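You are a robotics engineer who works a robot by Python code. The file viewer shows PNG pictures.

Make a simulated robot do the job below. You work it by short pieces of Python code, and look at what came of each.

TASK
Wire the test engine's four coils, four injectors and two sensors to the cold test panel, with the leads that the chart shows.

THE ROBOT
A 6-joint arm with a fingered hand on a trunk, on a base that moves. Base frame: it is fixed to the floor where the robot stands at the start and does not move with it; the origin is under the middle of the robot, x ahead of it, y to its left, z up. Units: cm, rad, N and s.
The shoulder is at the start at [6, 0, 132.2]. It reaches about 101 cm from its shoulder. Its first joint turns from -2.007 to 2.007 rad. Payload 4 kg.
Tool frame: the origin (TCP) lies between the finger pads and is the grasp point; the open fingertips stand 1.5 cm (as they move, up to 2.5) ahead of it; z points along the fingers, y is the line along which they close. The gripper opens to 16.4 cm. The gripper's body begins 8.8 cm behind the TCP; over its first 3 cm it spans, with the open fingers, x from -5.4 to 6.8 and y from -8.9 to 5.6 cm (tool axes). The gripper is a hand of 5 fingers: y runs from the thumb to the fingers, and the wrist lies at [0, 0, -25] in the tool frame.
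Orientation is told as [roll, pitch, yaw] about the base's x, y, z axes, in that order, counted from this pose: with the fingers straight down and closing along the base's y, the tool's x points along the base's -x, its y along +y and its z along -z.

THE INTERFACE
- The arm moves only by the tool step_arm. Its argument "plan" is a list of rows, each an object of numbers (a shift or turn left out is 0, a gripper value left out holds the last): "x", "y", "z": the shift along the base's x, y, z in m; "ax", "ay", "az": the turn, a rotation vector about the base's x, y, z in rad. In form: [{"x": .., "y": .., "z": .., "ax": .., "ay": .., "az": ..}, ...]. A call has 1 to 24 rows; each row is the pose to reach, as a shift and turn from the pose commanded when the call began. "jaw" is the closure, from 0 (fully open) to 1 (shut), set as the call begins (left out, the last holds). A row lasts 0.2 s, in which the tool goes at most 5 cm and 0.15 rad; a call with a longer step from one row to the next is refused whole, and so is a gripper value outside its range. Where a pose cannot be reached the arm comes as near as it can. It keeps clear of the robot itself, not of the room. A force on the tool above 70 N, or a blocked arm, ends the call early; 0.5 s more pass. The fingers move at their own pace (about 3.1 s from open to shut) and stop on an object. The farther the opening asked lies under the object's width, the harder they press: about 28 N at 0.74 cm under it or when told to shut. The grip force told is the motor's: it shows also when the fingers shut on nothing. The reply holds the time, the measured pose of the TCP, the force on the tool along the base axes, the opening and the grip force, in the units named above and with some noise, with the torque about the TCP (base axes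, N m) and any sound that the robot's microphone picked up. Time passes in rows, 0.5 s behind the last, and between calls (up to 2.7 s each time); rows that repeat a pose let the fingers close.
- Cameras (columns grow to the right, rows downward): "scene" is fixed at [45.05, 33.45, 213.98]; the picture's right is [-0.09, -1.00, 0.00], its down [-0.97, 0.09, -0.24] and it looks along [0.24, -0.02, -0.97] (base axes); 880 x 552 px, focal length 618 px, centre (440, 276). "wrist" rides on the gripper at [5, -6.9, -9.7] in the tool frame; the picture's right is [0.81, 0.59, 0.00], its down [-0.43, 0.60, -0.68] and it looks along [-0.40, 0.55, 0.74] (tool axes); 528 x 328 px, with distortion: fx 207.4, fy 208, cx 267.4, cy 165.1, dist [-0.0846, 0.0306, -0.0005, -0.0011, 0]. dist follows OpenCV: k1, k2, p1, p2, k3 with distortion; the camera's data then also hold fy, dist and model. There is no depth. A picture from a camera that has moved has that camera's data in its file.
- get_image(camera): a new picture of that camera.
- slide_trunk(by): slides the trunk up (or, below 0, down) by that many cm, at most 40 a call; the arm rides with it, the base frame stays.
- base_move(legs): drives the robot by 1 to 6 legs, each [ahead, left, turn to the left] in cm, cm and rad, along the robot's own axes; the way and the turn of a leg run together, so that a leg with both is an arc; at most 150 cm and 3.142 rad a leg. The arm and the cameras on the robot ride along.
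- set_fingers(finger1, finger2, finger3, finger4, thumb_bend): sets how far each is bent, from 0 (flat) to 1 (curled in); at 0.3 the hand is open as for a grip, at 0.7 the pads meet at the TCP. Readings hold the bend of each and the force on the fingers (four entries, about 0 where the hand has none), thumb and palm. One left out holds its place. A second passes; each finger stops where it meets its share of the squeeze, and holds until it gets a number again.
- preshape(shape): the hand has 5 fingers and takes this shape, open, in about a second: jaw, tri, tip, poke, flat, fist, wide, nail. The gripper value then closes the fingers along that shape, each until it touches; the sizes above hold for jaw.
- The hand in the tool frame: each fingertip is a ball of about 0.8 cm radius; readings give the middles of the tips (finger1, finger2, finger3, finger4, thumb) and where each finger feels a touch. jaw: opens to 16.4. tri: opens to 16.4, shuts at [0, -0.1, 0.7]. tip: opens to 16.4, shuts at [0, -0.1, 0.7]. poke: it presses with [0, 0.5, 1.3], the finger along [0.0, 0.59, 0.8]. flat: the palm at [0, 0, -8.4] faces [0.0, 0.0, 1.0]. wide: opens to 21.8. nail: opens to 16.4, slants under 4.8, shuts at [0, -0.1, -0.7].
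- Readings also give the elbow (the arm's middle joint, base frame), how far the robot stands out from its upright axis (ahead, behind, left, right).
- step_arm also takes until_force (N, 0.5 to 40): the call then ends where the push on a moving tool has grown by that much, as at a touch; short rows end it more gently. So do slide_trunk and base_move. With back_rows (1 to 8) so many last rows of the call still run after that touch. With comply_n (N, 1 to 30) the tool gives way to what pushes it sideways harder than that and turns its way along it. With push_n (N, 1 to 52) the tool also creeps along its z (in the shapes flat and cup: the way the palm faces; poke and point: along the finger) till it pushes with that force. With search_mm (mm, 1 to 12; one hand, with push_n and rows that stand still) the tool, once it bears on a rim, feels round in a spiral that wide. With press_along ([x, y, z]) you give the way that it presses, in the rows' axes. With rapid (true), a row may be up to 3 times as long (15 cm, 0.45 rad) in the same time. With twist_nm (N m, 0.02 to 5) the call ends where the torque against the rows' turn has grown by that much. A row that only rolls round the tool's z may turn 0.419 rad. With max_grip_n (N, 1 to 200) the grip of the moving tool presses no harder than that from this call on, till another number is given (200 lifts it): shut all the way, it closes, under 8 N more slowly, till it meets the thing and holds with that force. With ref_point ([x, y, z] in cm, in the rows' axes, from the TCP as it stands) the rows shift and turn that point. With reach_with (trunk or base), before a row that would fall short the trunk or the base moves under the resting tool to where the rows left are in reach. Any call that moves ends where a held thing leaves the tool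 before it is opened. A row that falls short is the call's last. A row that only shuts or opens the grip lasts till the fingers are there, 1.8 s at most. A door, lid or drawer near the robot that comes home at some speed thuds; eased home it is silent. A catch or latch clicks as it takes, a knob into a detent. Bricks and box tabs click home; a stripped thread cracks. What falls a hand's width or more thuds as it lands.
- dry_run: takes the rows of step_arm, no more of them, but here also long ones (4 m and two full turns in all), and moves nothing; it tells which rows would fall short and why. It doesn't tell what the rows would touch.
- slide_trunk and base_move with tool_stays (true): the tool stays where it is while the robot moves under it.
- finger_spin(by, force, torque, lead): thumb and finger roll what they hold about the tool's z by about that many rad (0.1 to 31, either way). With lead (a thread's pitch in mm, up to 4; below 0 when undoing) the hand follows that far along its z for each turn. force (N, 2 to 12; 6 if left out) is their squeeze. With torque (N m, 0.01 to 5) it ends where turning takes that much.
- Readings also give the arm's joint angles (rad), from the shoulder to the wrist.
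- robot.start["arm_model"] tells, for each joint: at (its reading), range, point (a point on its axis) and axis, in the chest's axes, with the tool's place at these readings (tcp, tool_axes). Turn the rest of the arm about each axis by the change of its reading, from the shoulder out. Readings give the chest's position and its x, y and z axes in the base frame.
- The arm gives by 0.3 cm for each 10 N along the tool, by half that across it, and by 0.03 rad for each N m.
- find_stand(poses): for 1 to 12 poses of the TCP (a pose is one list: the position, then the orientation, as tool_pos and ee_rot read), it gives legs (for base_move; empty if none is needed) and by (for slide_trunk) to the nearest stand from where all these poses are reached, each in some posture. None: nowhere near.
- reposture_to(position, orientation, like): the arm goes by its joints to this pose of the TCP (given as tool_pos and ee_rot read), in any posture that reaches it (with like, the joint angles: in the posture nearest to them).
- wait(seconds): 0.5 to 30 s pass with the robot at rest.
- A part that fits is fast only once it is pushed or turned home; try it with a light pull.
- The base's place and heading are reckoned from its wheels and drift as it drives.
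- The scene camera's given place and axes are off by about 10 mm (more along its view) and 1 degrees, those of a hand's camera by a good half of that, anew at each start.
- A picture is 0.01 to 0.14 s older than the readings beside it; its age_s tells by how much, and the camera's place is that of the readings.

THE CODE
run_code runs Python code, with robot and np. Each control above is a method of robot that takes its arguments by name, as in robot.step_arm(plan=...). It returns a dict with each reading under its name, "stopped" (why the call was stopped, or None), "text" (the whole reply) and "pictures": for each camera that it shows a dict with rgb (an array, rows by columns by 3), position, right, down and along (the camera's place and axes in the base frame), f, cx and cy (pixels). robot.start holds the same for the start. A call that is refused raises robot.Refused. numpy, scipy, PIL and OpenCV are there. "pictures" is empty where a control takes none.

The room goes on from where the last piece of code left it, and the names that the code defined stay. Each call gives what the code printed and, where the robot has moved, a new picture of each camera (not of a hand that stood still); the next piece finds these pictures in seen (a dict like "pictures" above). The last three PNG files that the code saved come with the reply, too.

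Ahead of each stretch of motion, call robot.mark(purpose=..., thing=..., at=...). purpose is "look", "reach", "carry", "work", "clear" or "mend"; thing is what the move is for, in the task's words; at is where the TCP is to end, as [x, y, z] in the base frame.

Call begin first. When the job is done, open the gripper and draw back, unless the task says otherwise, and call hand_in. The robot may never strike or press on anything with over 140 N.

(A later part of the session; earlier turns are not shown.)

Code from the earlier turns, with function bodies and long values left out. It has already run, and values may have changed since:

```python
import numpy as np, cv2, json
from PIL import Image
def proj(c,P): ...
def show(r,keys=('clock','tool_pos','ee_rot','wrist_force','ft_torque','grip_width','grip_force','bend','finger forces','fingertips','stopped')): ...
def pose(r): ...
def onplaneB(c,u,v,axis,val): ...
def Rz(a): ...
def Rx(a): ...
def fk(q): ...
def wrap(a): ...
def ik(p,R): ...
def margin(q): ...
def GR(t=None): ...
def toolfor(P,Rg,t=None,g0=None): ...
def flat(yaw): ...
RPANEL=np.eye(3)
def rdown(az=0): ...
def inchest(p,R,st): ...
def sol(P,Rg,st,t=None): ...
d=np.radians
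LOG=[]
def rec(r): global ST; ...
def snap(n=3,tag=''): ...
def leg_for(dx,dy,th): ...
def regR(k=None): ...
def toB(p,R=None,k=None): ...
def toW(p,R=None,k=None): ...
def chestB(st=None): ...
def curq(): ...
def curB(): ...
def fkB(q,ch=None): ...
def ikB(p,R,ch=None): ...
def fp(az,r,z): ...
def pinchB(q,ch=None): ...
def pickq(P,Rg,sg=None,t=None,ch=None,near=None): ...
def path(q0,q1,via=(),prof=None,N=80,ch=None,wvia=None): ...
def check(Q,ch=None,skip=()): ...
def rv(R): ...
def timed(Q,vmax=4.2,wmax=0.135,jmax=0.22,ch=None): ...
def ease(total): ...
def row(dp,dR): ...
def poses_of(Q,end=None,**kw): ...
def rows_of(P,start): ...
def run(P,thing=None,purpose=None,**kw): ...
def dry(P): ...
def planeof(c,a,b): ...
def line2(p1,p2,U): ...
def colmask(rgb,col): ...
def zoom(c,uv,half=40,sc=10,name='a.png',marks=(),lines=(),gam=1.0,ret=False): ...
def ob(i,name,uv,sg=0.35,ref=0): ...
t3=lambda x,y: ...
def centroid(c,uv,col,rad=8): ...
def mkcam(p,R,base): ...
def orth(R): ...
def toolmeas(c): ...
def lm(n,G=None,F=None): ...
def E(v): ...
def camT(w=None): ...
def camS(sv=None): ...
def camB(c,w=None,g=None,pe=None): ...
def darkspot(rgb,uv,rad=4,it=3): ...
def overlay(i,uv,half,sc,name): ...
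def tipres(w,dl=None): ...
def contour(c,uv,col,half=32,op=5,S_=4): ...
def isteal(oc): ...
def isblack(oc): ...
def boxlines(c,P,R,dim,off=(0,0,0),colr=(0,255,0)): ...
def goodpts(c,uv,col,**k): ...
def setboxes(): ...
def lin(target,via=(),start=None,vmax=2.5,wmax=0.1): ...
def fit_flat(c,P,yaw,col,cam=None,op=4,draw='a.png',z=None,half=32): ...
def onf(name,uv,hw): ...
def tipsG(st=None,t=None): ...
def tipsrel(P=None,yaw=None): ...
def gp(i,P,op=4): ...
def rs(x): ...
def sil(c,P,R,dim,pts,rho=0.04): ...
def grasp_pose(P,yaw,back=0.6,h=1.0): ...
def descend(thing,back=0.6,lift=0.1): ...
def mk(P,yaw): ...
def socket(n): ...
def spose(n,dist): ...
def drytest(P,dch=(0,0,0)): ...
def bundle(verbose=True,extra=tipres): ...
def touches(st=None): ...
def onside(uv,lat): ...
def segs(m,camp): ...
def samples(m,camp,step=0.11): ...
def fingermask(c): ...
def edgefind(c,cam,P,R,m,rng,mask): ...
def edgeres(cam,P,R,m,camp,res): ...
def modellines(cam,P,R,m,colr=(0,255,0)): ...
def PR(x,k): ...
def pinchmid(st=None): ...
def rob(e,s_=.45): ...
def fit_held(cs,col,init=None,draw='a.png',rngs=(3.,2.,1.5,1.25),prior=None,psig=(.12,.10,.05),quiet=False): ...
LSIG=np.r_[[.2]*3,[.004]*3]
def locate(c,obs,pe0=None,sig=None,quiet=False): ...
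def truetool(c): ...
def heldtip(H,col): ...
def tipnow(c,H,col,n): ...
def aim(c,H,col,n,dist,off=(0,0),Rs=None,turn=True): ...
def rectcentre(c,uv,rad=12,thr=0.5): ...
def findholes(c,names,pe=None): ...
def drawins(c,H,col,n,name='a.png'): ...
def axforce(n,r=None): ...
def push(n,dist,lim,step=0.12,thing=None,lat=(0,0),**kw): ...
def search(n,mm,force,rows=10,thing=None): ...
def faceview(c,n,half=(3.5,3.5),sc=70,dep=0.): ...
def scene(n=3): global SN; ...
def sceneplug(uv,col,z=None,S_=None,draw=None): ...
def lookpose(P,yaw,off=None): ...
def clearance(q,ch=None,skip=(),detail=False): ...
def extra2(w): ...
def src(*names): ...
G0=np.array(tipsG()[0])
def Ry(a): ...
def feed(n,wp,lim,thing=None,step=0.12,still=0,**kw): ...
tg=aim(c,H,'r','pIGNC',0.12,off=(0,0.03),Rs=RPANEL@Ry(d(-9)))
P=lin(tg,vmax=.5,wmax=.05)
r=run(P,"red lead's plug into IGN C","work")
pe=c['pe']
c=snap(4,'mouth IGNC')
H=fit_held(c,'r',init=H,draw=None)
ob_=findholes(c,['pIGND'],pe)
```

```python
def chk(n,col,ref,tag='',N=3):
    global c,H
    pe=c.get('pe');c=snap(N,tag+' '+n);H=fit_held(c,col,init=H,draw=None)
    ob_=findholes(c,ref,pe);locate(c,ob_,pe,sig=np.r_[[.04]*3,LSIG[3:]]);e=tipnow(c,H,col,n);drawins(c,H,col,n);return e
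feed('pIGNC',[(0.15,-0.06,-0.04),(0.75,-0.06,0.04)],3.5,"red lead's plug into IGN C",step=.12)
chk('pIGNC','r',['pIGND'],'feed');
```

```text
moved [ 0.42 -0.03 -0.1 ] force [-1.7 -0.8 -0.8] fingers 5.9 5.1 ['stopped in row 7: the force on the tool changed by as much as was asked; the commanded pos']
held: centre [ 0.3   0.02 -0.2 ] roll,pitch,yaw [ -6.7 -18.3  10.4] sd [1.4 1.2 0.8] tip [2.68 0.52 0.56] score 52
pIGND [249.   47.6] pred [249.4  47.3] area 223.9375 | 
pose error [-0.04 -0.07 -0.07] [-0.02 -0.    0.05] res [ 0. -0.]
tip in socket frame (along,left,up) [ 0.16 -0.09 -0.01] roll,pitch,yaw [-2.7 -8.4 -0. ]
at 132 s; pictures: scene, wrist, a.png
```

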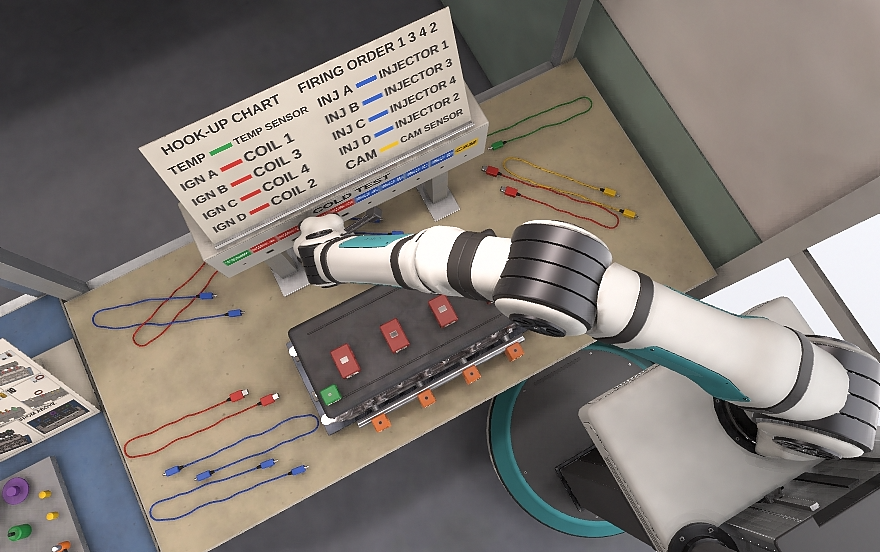

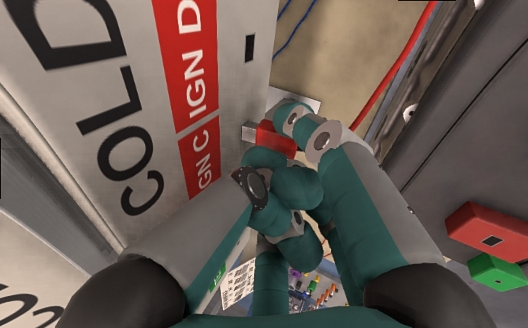

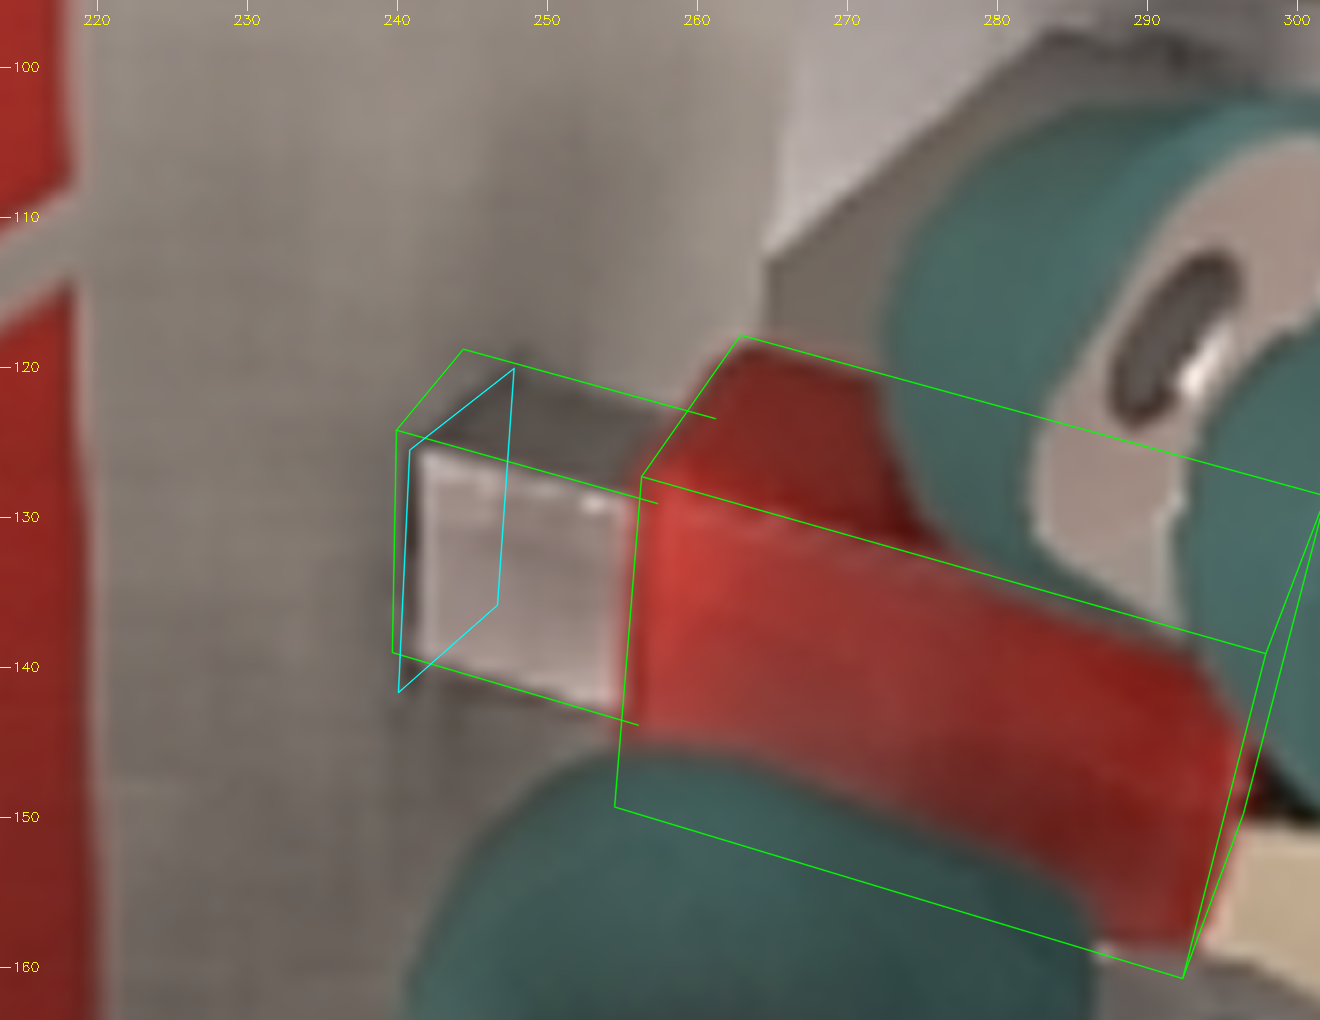

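```python
def press(n,wp,force,thing=None,**kw):
    """rows (along,left,up) while the tool creeps along the socket's axis with that force"""
    p0,R0=curB();Rs=socket(n)[1];dv=toW(Rs[:,0])-toW(np.zeros(3));P=[(p0+Rs@np.array(w,float),R0) for w in wp]
    if thing: robot.mark(purpose="work",thing=thing,at=[float(v) for v in toW(P[-1][0]+Rs[:,0]*.6)])
    r=rec(robot.step_arm(plan=rows_of(P,(p0,R0)),push_n=force,press_along=[float(v) for v in dv],**kw))
    extra=[l for l in r['text'].split('\n') if any(w in l for w in('stopped','sound','click','touch in','heard','microphone','mean force','crept','push'))]
    print('moved',(Rs.T@(curB()[0]-p0)).round(2),'force',axforce(n).round(1),'fingers',r['finger forces'][0],r['finger forces'][2],[e[:110] for e in extra]);return r
press('pIGNC',[(0,0.0,.12),(0,0.02,.25),(0,0.04,.38),(0,0.04,.45),(0,0.04,.45),(0,0.04,.45)],4.0,"red lead's plug into IGN C")
chk('pIGNC','r',['pIGND'],'press');
```

```text
moved [0.05 0.04 0.39] force [-3.2 -2.  -0.5] fingers 6.4 5.1 ['mean force: [-1.61, -2.42, -0.93]']
held: centre [ 0.26  0.01 -0.26] roll,pitch,yaw [ -4.9 -14.8   8.2] sd [1.6 1.4 0.9] tip [2.7  0.39 0.37] score 40
pIGND [254.4  47.1] pred [253.8  46. ] area 206.25 | 
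pose error [-0.02 -0.12 -0.07] [-0.07 -0.03  0.07] res [-0.1 -0.1]
tip in socket frame (along,left,up) [ 0.21 -0.13  0.13] roll,pitch,yaw [-0.8 -4.9 -2.4]
at 134 s; pictures: scene, wrist, a.png
```

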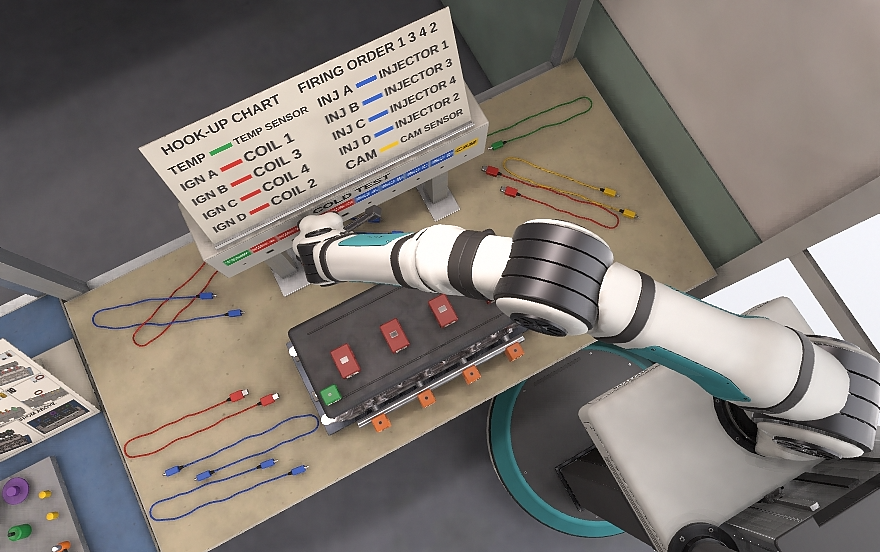

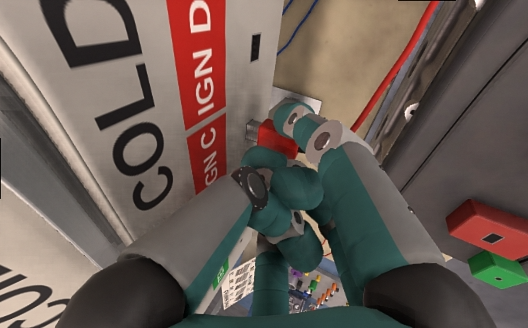

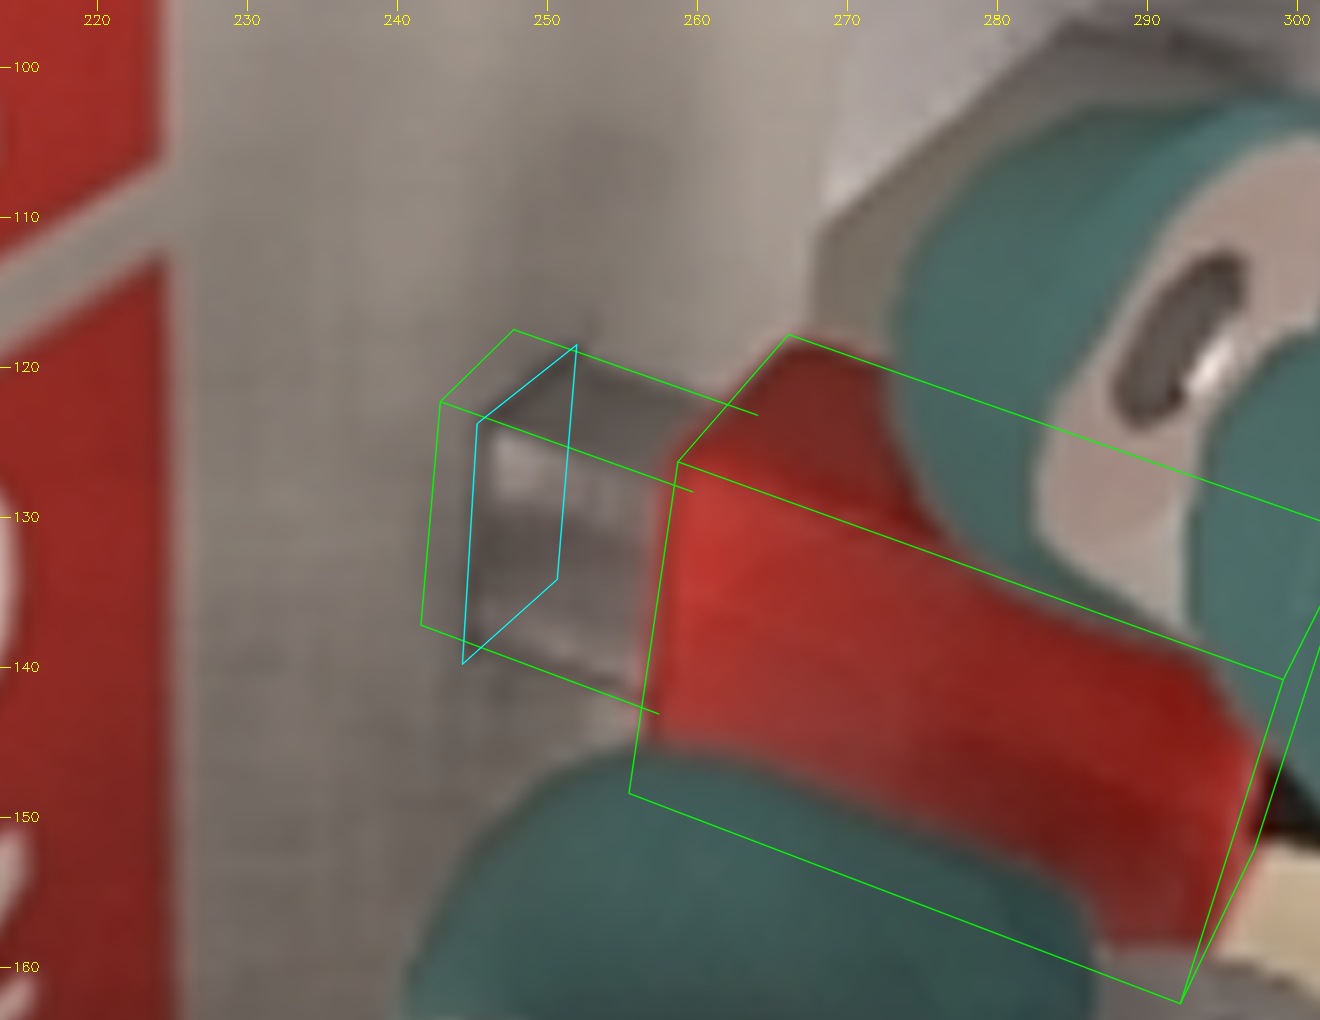

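```python
feed('pIGNC',[(0.2,-0.1,0.03),(0.7,-0.1,0.08)],4.5,"red lead's plug into IGN C",step=.12)
chk('pIGNC','r',['pIGND'],'press');
```

```text
moved [ 0.42 -0.21  0.04] force [-2.3 -0.1 -1.5] fingers 5.9 5.9 ['stopped in row 7: the force on the tool changed by as much as was asked; the commanded pos']
held: centre [ 0.1  -0.02 -0.22] roll,pitch,yaw [ -7.4 -12.6   7.9] sd [1.8 1.6 1.1] tip [2.56 0.36 0.31] score 28
pIGND [261.5  50.5] pred [261.4  52.7] area 198.0 | 
pose error [-0.03 -0.02 -0.05] [-0.02 -0.03  0.13] res [-0.   0.3]
tip in socket frame (along,left,up) [ 0.45 -0.31  0.15] roll,pitch,yaw [-3.1 -2.5 -2.3]
at 137 s; pictures: scene, wrist, a.png
```

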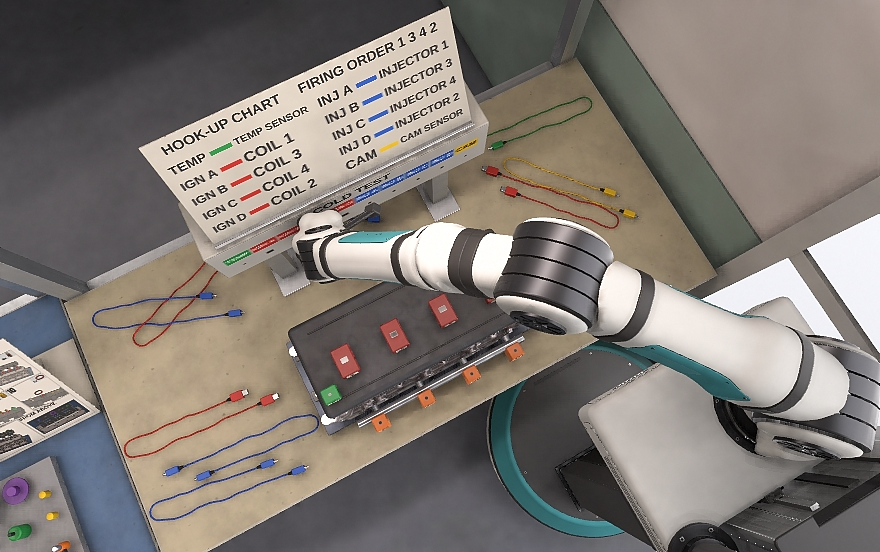

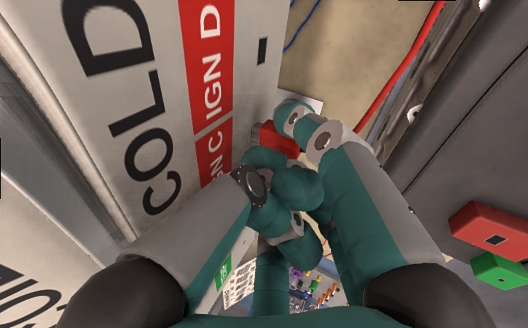

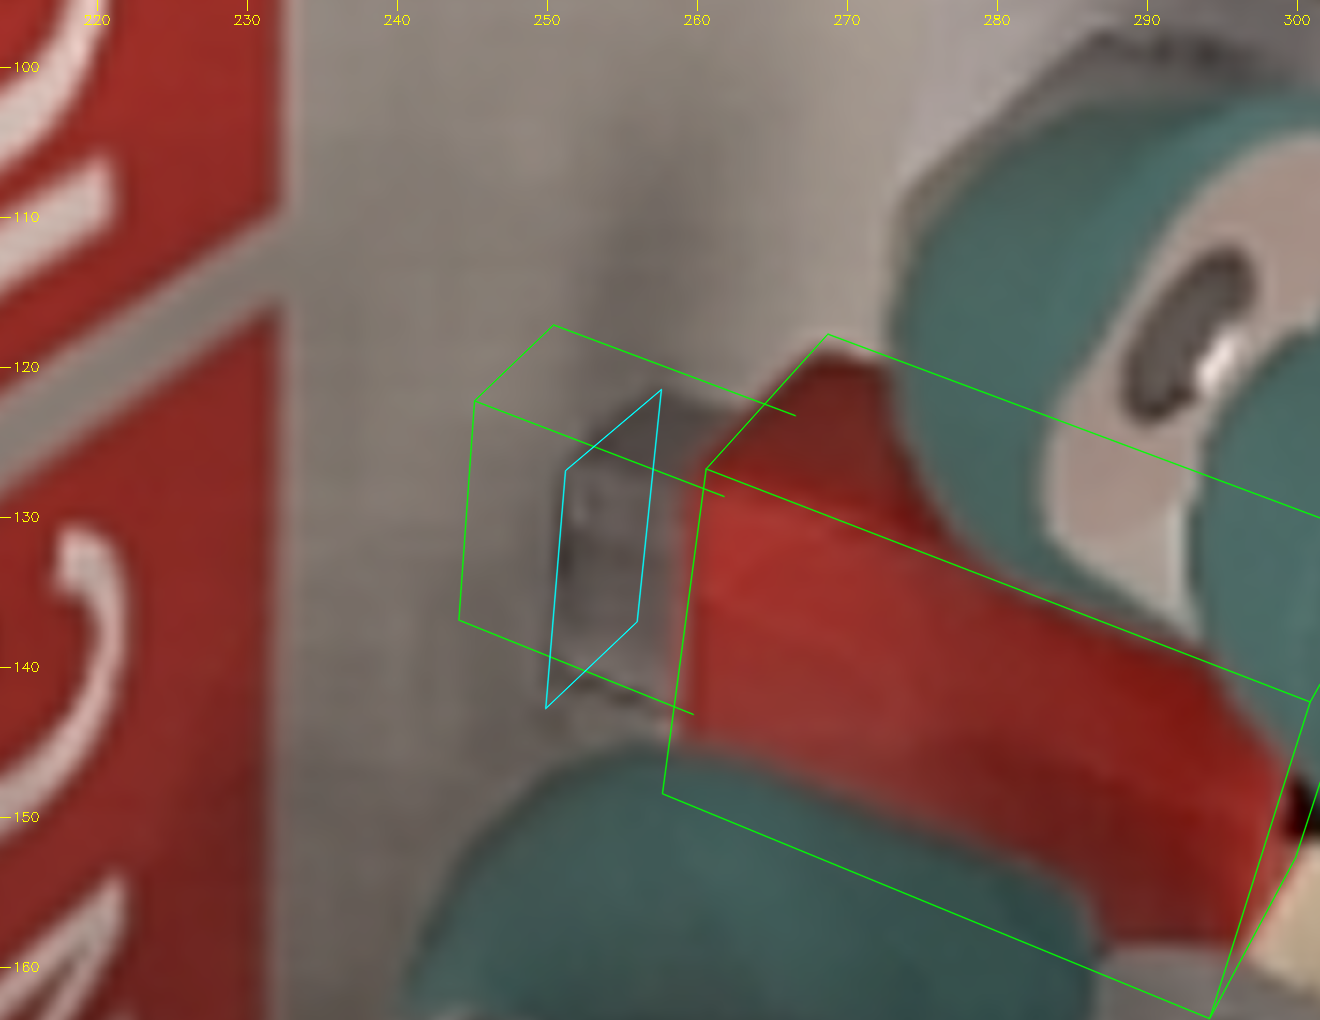

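```python
def behind(n,dist,thing,up=-0.2,left=0.,Rg=None):
    global G0
    G0=np.array(tipsG()[0]);S_,Rs=socket(n);Rg=Rs if Rg is None else Rg
    p,R=toolfor(S_+Rs@[-dist,left,up],Rg);pe=c.get('pe',np.zeros(6));tg=(p-pe[:3],E(pe[3:]).T@R)
    return run(lin(tg,vmax=1.5,wmax=.08),thing,"reach")
def tipsS(n):
    pe=c.get('pe',np.zeros(6));p,R=curB();T=p+pe[:3]+np.array(ST['fingertips'])@(E(pe[3:])@R).T;S_,Rs=socket(n);q=(T[[0,2,1]]-S_)@Rs;print('tips f1,f3,f2 (along,left,up)',q.round(2).tolist());return q
r=rec(robot.set_fingers(finger1=0.615,finger3=0.615));tipsS('pIGNC')
r=behind('pIGNC',4.7,"rear of the red plug in IGN C");tipsS('pIGNC');show(r,('finger forces',))
pe=c['pe'];c=snap(3,'behind IGNC');c['pe']=pe;zoom(c,(262,130),(66,44),9,'a.png',gam=.8)
```

```text
tips f1,f3,f2 (along,left,up) [[-2.79, -2.57, 0.34], [-1.88, 2.08, 0.4], [-1.65, -0.3, 3.08]]
tips f1,f3,f2 (along,left,up) [[-4.89, -1.84, 0.11], [-4.9, 3.14, 0.16], [-4.61, 0.55, 2.65]]
finger forces [0.0, 0.0, 0.0, 0.1, 0.0, 0.0]
>> joints allow a turn about the tool's z of: [3.491, -2.443]
at 140 s; pictures: scene, wrist, a.png
```

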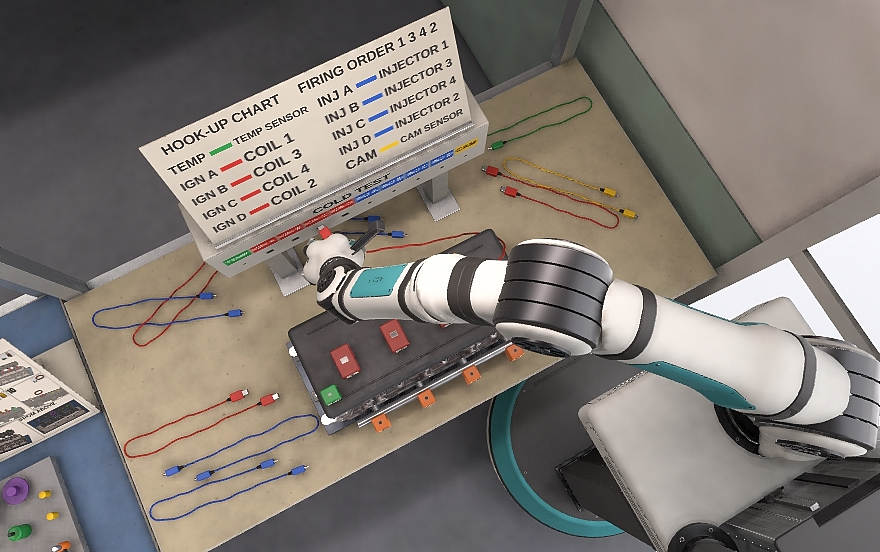

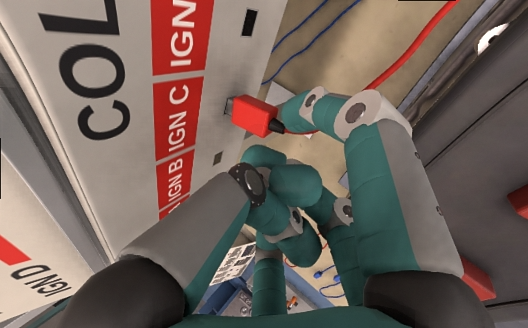

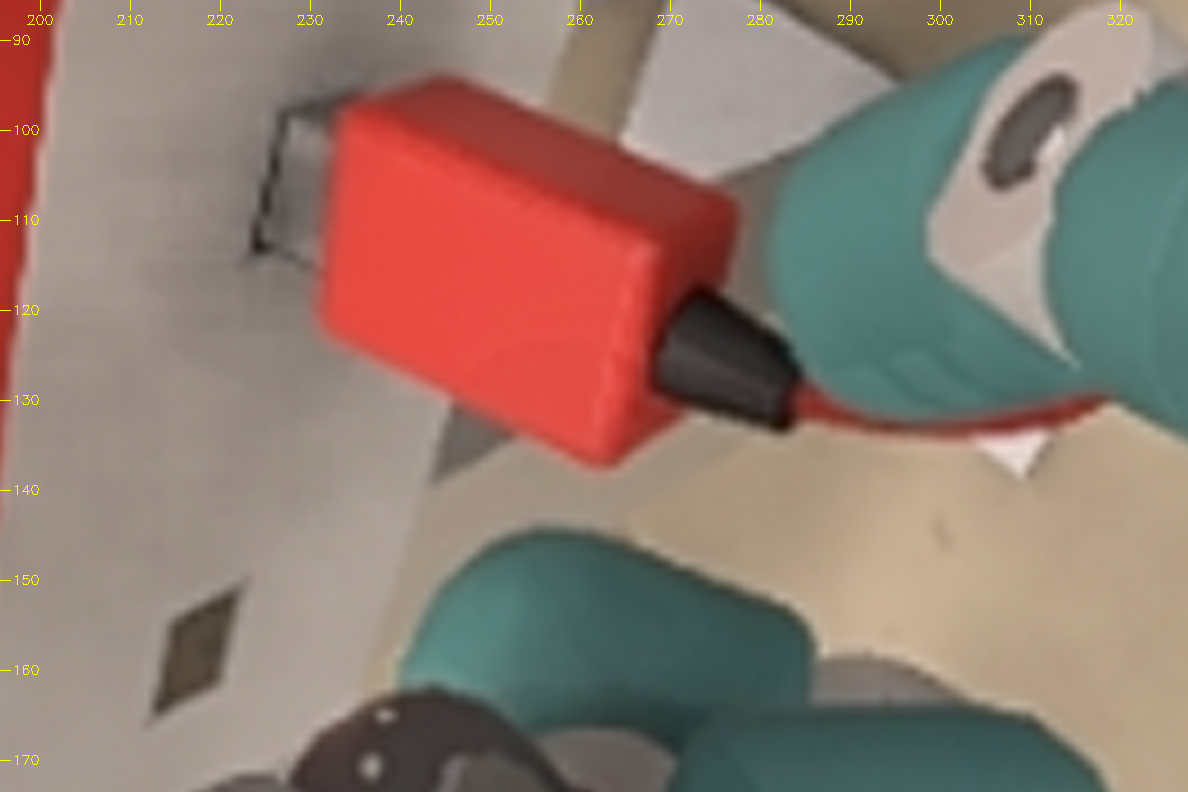

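```python
ob_=findholes(c,['pIGND','pIGNB'],pe);locate(c,ob_,pe);tipsS('pIGNC')
p,R=toolfor(lm('pIGNC')+np.array([-4.7,0,-.2]),RPANEL);print(curB()[0]-p,np.degrees(rv(curB()[1]@R.T)),G0)
print(ST['text'][:900]);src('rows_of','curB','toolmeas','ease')
```

```text
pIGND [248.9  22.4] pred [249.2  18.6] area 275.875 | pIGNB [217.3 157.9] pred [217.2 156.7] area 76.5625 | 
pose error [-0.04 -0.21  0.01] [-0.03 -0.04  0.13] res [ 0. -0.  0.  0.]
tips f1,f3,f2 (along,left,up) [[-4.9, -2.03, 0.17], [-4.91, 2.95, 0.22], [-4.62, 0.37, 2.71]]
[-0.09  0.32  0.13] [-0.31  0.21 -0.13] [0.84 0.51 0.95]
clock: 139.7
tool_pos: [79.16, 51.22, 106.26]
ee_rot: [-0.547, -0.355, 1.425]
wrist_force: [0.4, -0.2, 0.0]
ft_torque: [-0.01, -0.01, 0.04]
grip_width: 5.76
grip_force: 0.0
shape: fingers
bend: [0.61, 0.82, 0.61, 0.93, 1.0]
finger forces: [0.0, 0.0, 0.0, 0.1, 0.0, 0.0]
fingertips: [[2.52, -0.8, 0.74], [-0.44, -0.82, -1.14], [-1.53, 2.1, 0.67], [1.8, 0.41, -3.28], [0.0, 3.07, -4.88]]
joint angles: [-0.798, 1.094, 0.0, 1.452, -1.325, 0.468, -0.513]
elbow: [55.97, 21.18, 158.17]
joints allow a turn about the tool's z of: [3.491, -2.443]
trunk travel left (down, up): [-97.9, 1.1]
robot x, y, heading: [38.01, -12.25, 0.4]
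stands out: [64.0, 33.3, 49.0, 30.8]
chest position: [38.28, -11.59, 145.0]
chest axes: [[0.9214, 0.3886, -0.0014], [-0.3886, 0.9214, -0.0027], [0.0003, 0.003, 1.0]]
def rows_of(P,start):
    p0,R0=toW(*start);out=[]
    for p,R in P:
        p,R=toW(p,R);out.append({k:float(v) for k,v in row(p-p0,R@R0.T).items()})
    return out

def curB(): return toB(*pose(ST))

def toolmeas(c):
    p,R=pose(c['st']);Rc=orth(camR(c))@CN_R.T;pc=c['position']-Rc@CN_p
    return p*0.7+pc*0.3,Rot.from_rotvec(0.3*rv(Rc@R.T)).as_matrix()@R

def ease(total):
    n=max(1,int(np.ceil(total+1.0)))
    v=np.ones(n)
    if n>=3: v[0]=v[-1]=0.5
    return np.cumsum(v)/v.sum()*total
at 140 s; pictures: none, as the robot has not moved
```

```python
GOPEN=np.array([0.51,0.66,0.72])
def behind(n,dist,thing,up=-0.2,left=0.,Rg=None):
    S_,Rs=socket(n);Rg=Rs if Rg is None else Rg
    p,R=toolfor(S_+Rs@[-dist,left,up],Rg,g0=GOPEN);pe=c.get('pe',np.zeros(6));tg=(p-pe[:3],E(pe[3:]).T@R)
    return run(lin(tg,vmax=1.5,wmax=.08),thing,"reach")
r=behind('pIGNC',4.7,"rear of the red plug in IGN C",left=-0.05);tipsS('pIGNC')
r=rec(robot.set_fingers(finger1=0.69,finger3=0.69));tipsS('pIGNC');show(r,('finger forces',))
pe=c['pe'];c=snap(2,'relief IGNC');c['pe']=pe;zoom(c,(262,130),(66,44),9,'a.png',gam=.8)
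```

```text
tips f1,f3,f2 (along,left,up) [[-4.66, -2.7, -0.16], [-4.68, 2.28, -0.07], [-4.39, -0.32, 2.4]]
tips f1,f3,f2 (along,left,up) [[-4.33, -1.12, 0.34], [-4.32, 0.75, 0.25], [-4.53, -0.45, 2.42]]
finger forces [3.6, 0.0, 0.8, 0.0, 0.1, 0.0]
>> mean force: [0.16, -0.74, -0.11]
>> touch: [[0.59, -0.33, 1.4], -, [-0.74, 0.5, 1.38], -, -]
at 142 s; pictures: scene, wrist, a.png
```

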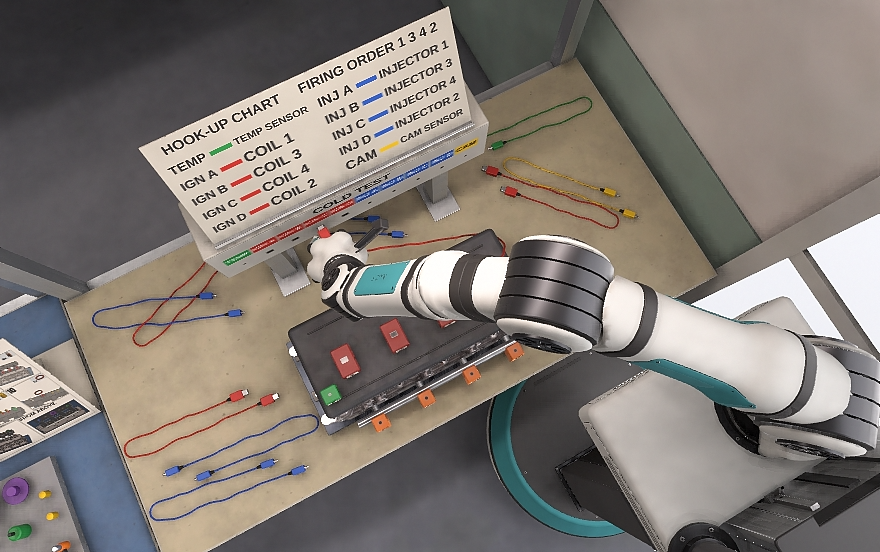

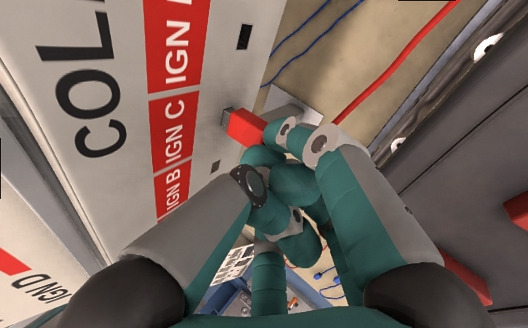

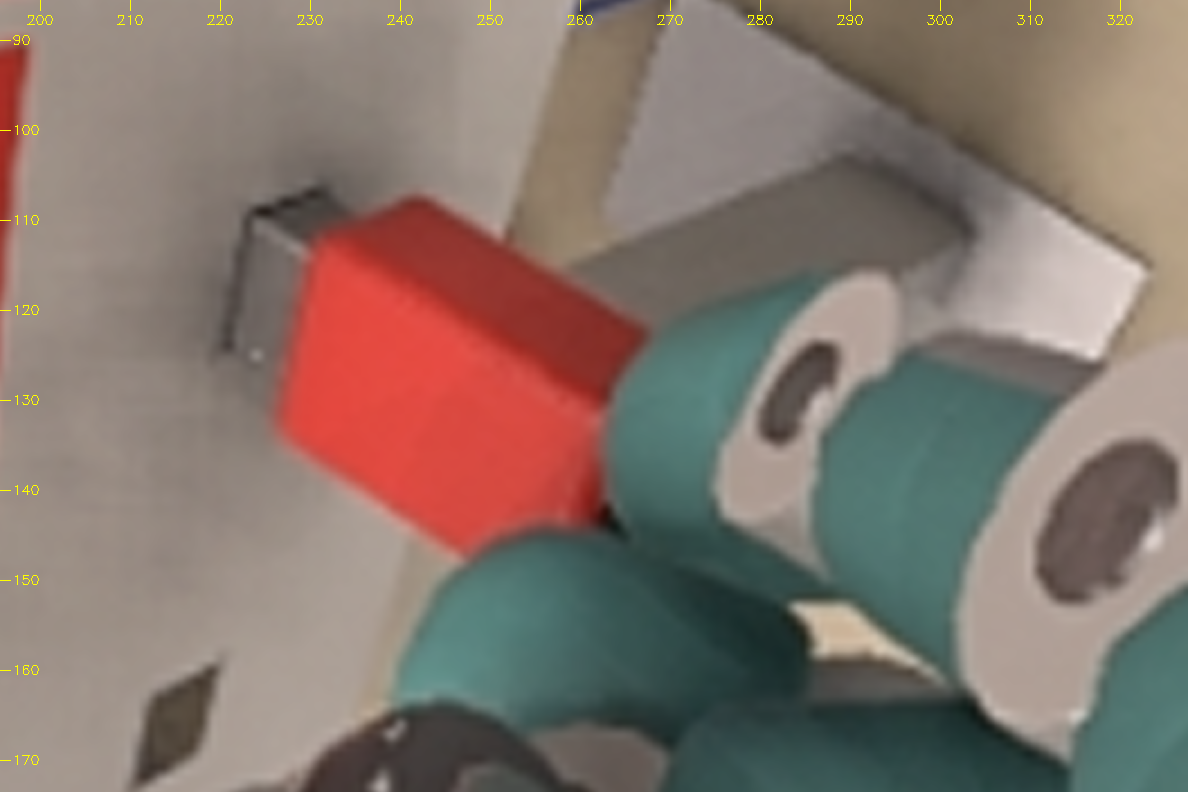

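```python
feed('pIGNC',[(0.3,0.08,-0.25),(1.8,0.08,-0.25)],14,"red lead's plug home in IGN C",step=.14);tipsS('pIGNC')
pe=c['pe'];c=snap(2,'home IGNC');c['pe']=pe;zoom(c,(262,130),(66,44),9,'a.png',gam=.8)
```

```text
moved [ 0.6   0.23 -0.3 ] force [-1.1 -0.2  0.6] fingers 1.7 0.9 ['stopped in row 10: the force on the tool changed by as much as was asked; the commanded po']
tips f1,f3,f2 (along,left,up) [[-3.77, -1.07, 0.08], [-3.72, 0.99, -0.05], [-3.92, -0.22, 2.12]]
at 145 s; pictures: scene, wrist, a.png
```

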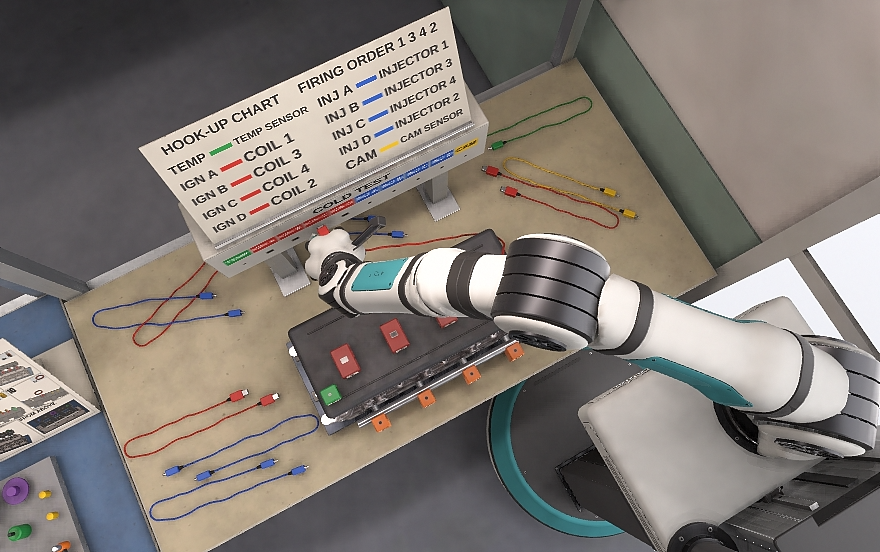

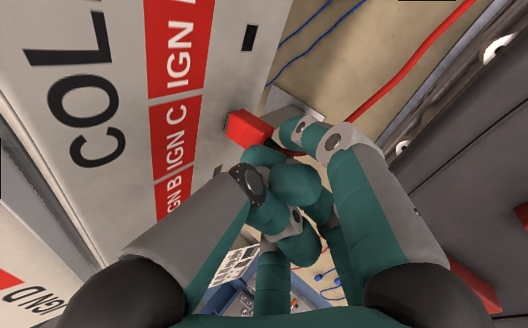

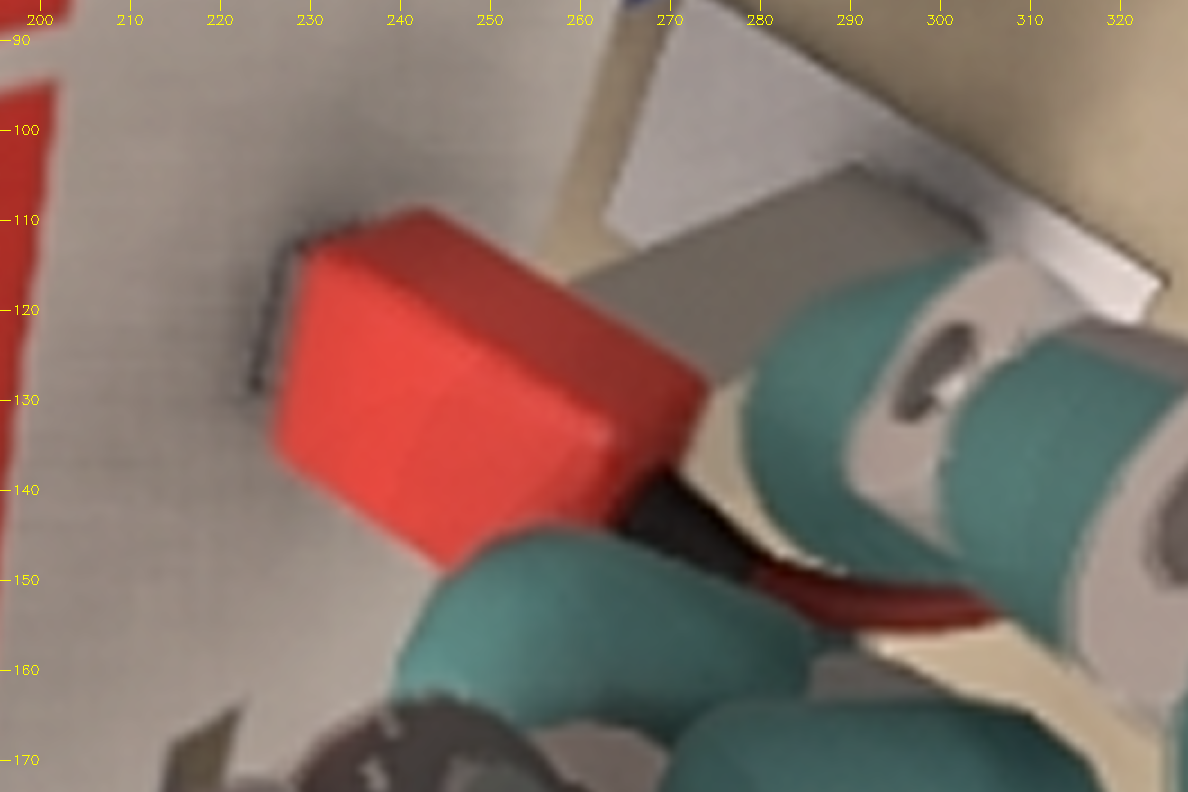

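```python
print(ST['text'][:1200])
g=robot.get_image(camera='wrist');print({k:v for k,v in g.items() if k in('bend','fingertips','finger forces','clock')}, list(g.keys()))
```

```text
clock: 144.6
tool_pos: [80.02, 50.94, 105.67]
ee_rot: [-0.542, -0.359, 1.424]
wrist_force: [-0.9, -0.6, 0.6]
ft_torque: [-0.01, 0.06, 0.02]
grip_width: 5.15
grip_force: 1.7
shape: fingers
bend: [0.69, 0.81, 0.69, 0.92, 1.0]
finger forces: [1.7, 0.1, 0.9, 0.0, 0.1, 0.0]
fingertips: [[0.89, -0.43, 0.59], [-0.44, -0.82, -1.14], [-0.75, 0.81, 0.73], [1.75, 0.35, -3.21], [0.0, 3.07, -4.88]]
touch: [[0.38, -0.14, 0.89], -, [-0.23, 0.41, 0.84], -, -]
joint angles: [-0.784, 1.108, 0.0, 1.442, -1.333, 0.454, -0.515]
elbow: [56.37, 21.17, 157.31]
joints allow a turn about the tool's z of: [3.491, -2.443]
trunk travel left (down, up): [-97.9, 1.1]
robot x, y, heading: [38.02, -12.24, 0.398]
stands out: [64.6, 33.3, 47.9, 30.8]
chest position: [38.23, -11.68, 145.02]
chest axes: [[0.9216, 0.3882, -0.0006], [-0.3882, 0.9216, -0.0024], [-0.0003, 0.0025, 1.0]]
stopped in row 10: the force on the tool changed by as much as was asked; the commanded pose now lies on the row's line, as far along as the tool got
{} ['stopped', 'text', 'taken', 'pictures']
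at 145 s; pictures: none, as the robot has not moved
```

```python
for l in LOG[-2:]:
    T=np.array(l['st']['fingertips']);print(l['tag'],T[[0,2]].round(2).tolist(),proj(camT(),T[[0,2]]).round(0).tolist(),l['st']['bend'],l['st']['finger forces'])
c2=snap(2,'again');zoom(c2,(275,135),(66,44),9,'a.png',gam=.8,marks=proj(camT(),np.array(ST['fingertips'])[[0,2]]))
for l in LOG[25:32]:
    T=np.array(l['st']['fingertips']);print(l['tag'],T[[0,2]].round(2).tolist(),l['st']['bend'],l['st']['finger forces'])
Image.fromarray(np.vstack([zoom(LOG[i],(275,135),(66,44),6,None,ret=True,gam=.8,marks=proj(camT(),np.array(LOG[i]['st']['fingertips'])[[0,2]])) for i in(26,27)])).save('b.png')
```

```text
relief IGNC [[0.74, -0.33, 0.65], [-0.75, 0.81, 0.73]] [[275.0, 138.0], [266.0, 160.0]] [0.69, 0.81, 0.69, 0.92, 1.0] [3.6, 0.0, 0.8, 0.0, 0.1, 0.0]
home IGNC [[0.89, -0.43, 0.59], [-0.75, 0.81, 0.73]] [[276.0, 137.0], [266.0, 160.0]] [0.69, 0.81, 0.69, 0.92, 1.0] [1.7, 0.1, 0.9, 0.0, 0.1, 0.0]
behind c4 [[2.52, -0.81, 0.73], [-1.52, 2.16, 0.62]] [0.61, 0.81, 0.61, 0.93, 1.0] [0.0, 0.1, 0.0, 0.0, 0.0, 0.0]
relief c4 [[1.11, -0.33, 0.73], [-0.66, 0.84, 0.67]] [0.69, 0.81, 0.68, 0.93, 1.0] [1.8, 0.0, 1.0, 0.0, 0.0, 0.0]
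press c4 [[1.19, -0.25, 0.66], [-0.51, 0.93, 0.69]] [0.68, 0.81, 0.68, 0.93, 1.0] [1.3, 0.1, 0.7, 0.0, 0.0, 0.0]
pull c4 [[0.24, -0.51, 0.2], [-0.89, 0.32, 0.6]] [0.73, 0.81, 0.7, 0.93, 1.0] [6.6, 0.0, 7.9, 0.1, 0.0, 0.0]
open c4 [[2.4, -0.93, 0.69], [-1.63, 2.09, 0.72]] [0.61, 0.81, 0.61, 0.93, 1.0] [0.0, 0.0, 0.0, 0.0, 0.1, 0.0]
pulled c4 [[2.66, -0.91, 0.95], [-1.58, 2.17, 0.67]] [0.59, 0.81, 0.61, 0.93, 1.0] [0.0, 0.1, 0.1, 0.1, 0.0, 0.0]
repressed c4 [[2.55, -0.87, 0.66], [-1.5, 2.08, 0.71]] [0.61, 0.81, 0.61, 0.93, 1.0] [0.0, 0.0, 0.0, 0.0, 0.0, 0.0]
at 145 s; pictures: a.png, b.png
```

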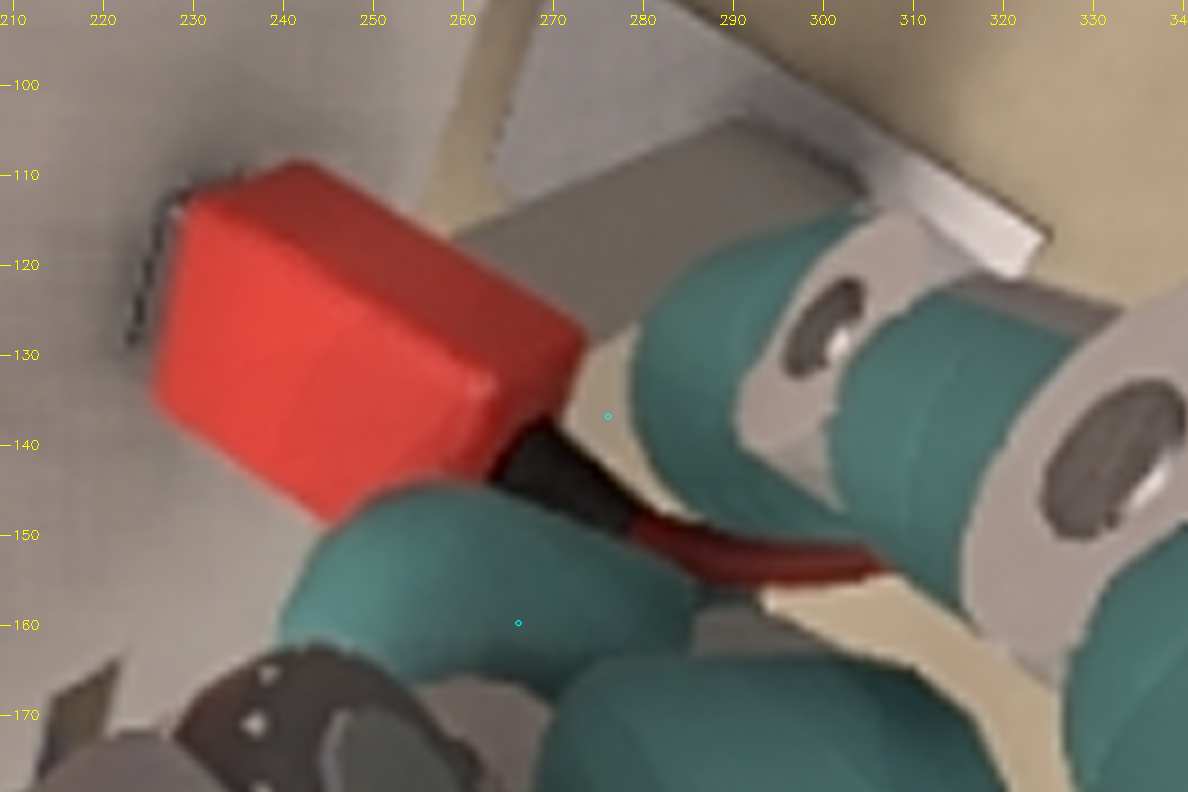

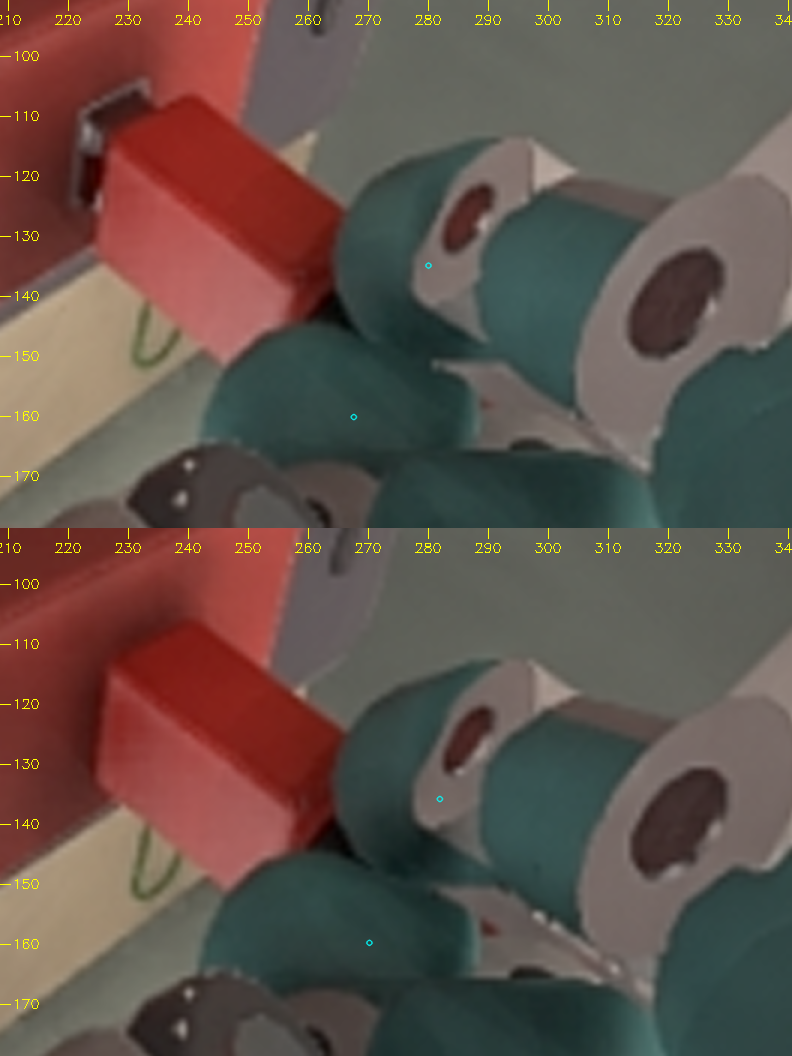

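```python
r=rec(robot.wait(seconds=0.5));show(r,('bend','fingertips','finger forces','grip_width'));tipsS('pIGNC')
c2=snap(2,'again');zoom(c2,(275,135),(66,44),9,'a.png',gam=.8,marks=proj(camT(),np.array(ST['fingertips'])[[0,2]]))
```

```text
bend [0.68, 0.81, 0.67, 0.92, 1.0]
fingertips [[0.99, -0.54, 0.65], [-0.44, -0.82, -1.14], [-1.52, 0.63, 0.6], [1.75, 0.35, -3.21], [0.0, 3.07, -4.88]]
finger forces [4.0, 0.0, 0.5, 0.0, 0.1, 0.1]
grip_width 5.22
>> mean force: [-0.74, -1.33, -0.36]
>> touch: [[0.62, -0.49, 1.0], -, [-0.94, 0.11, 0.65], -, -]
tips f1,f3,f2 (along,left,up) [[-3.6, -1.27, -0.04], [-3.21, 1.45, 0.32], [-3.83, -0.28, 2.03]]
at 146 s; pictures: scene, wrist, a.png
```

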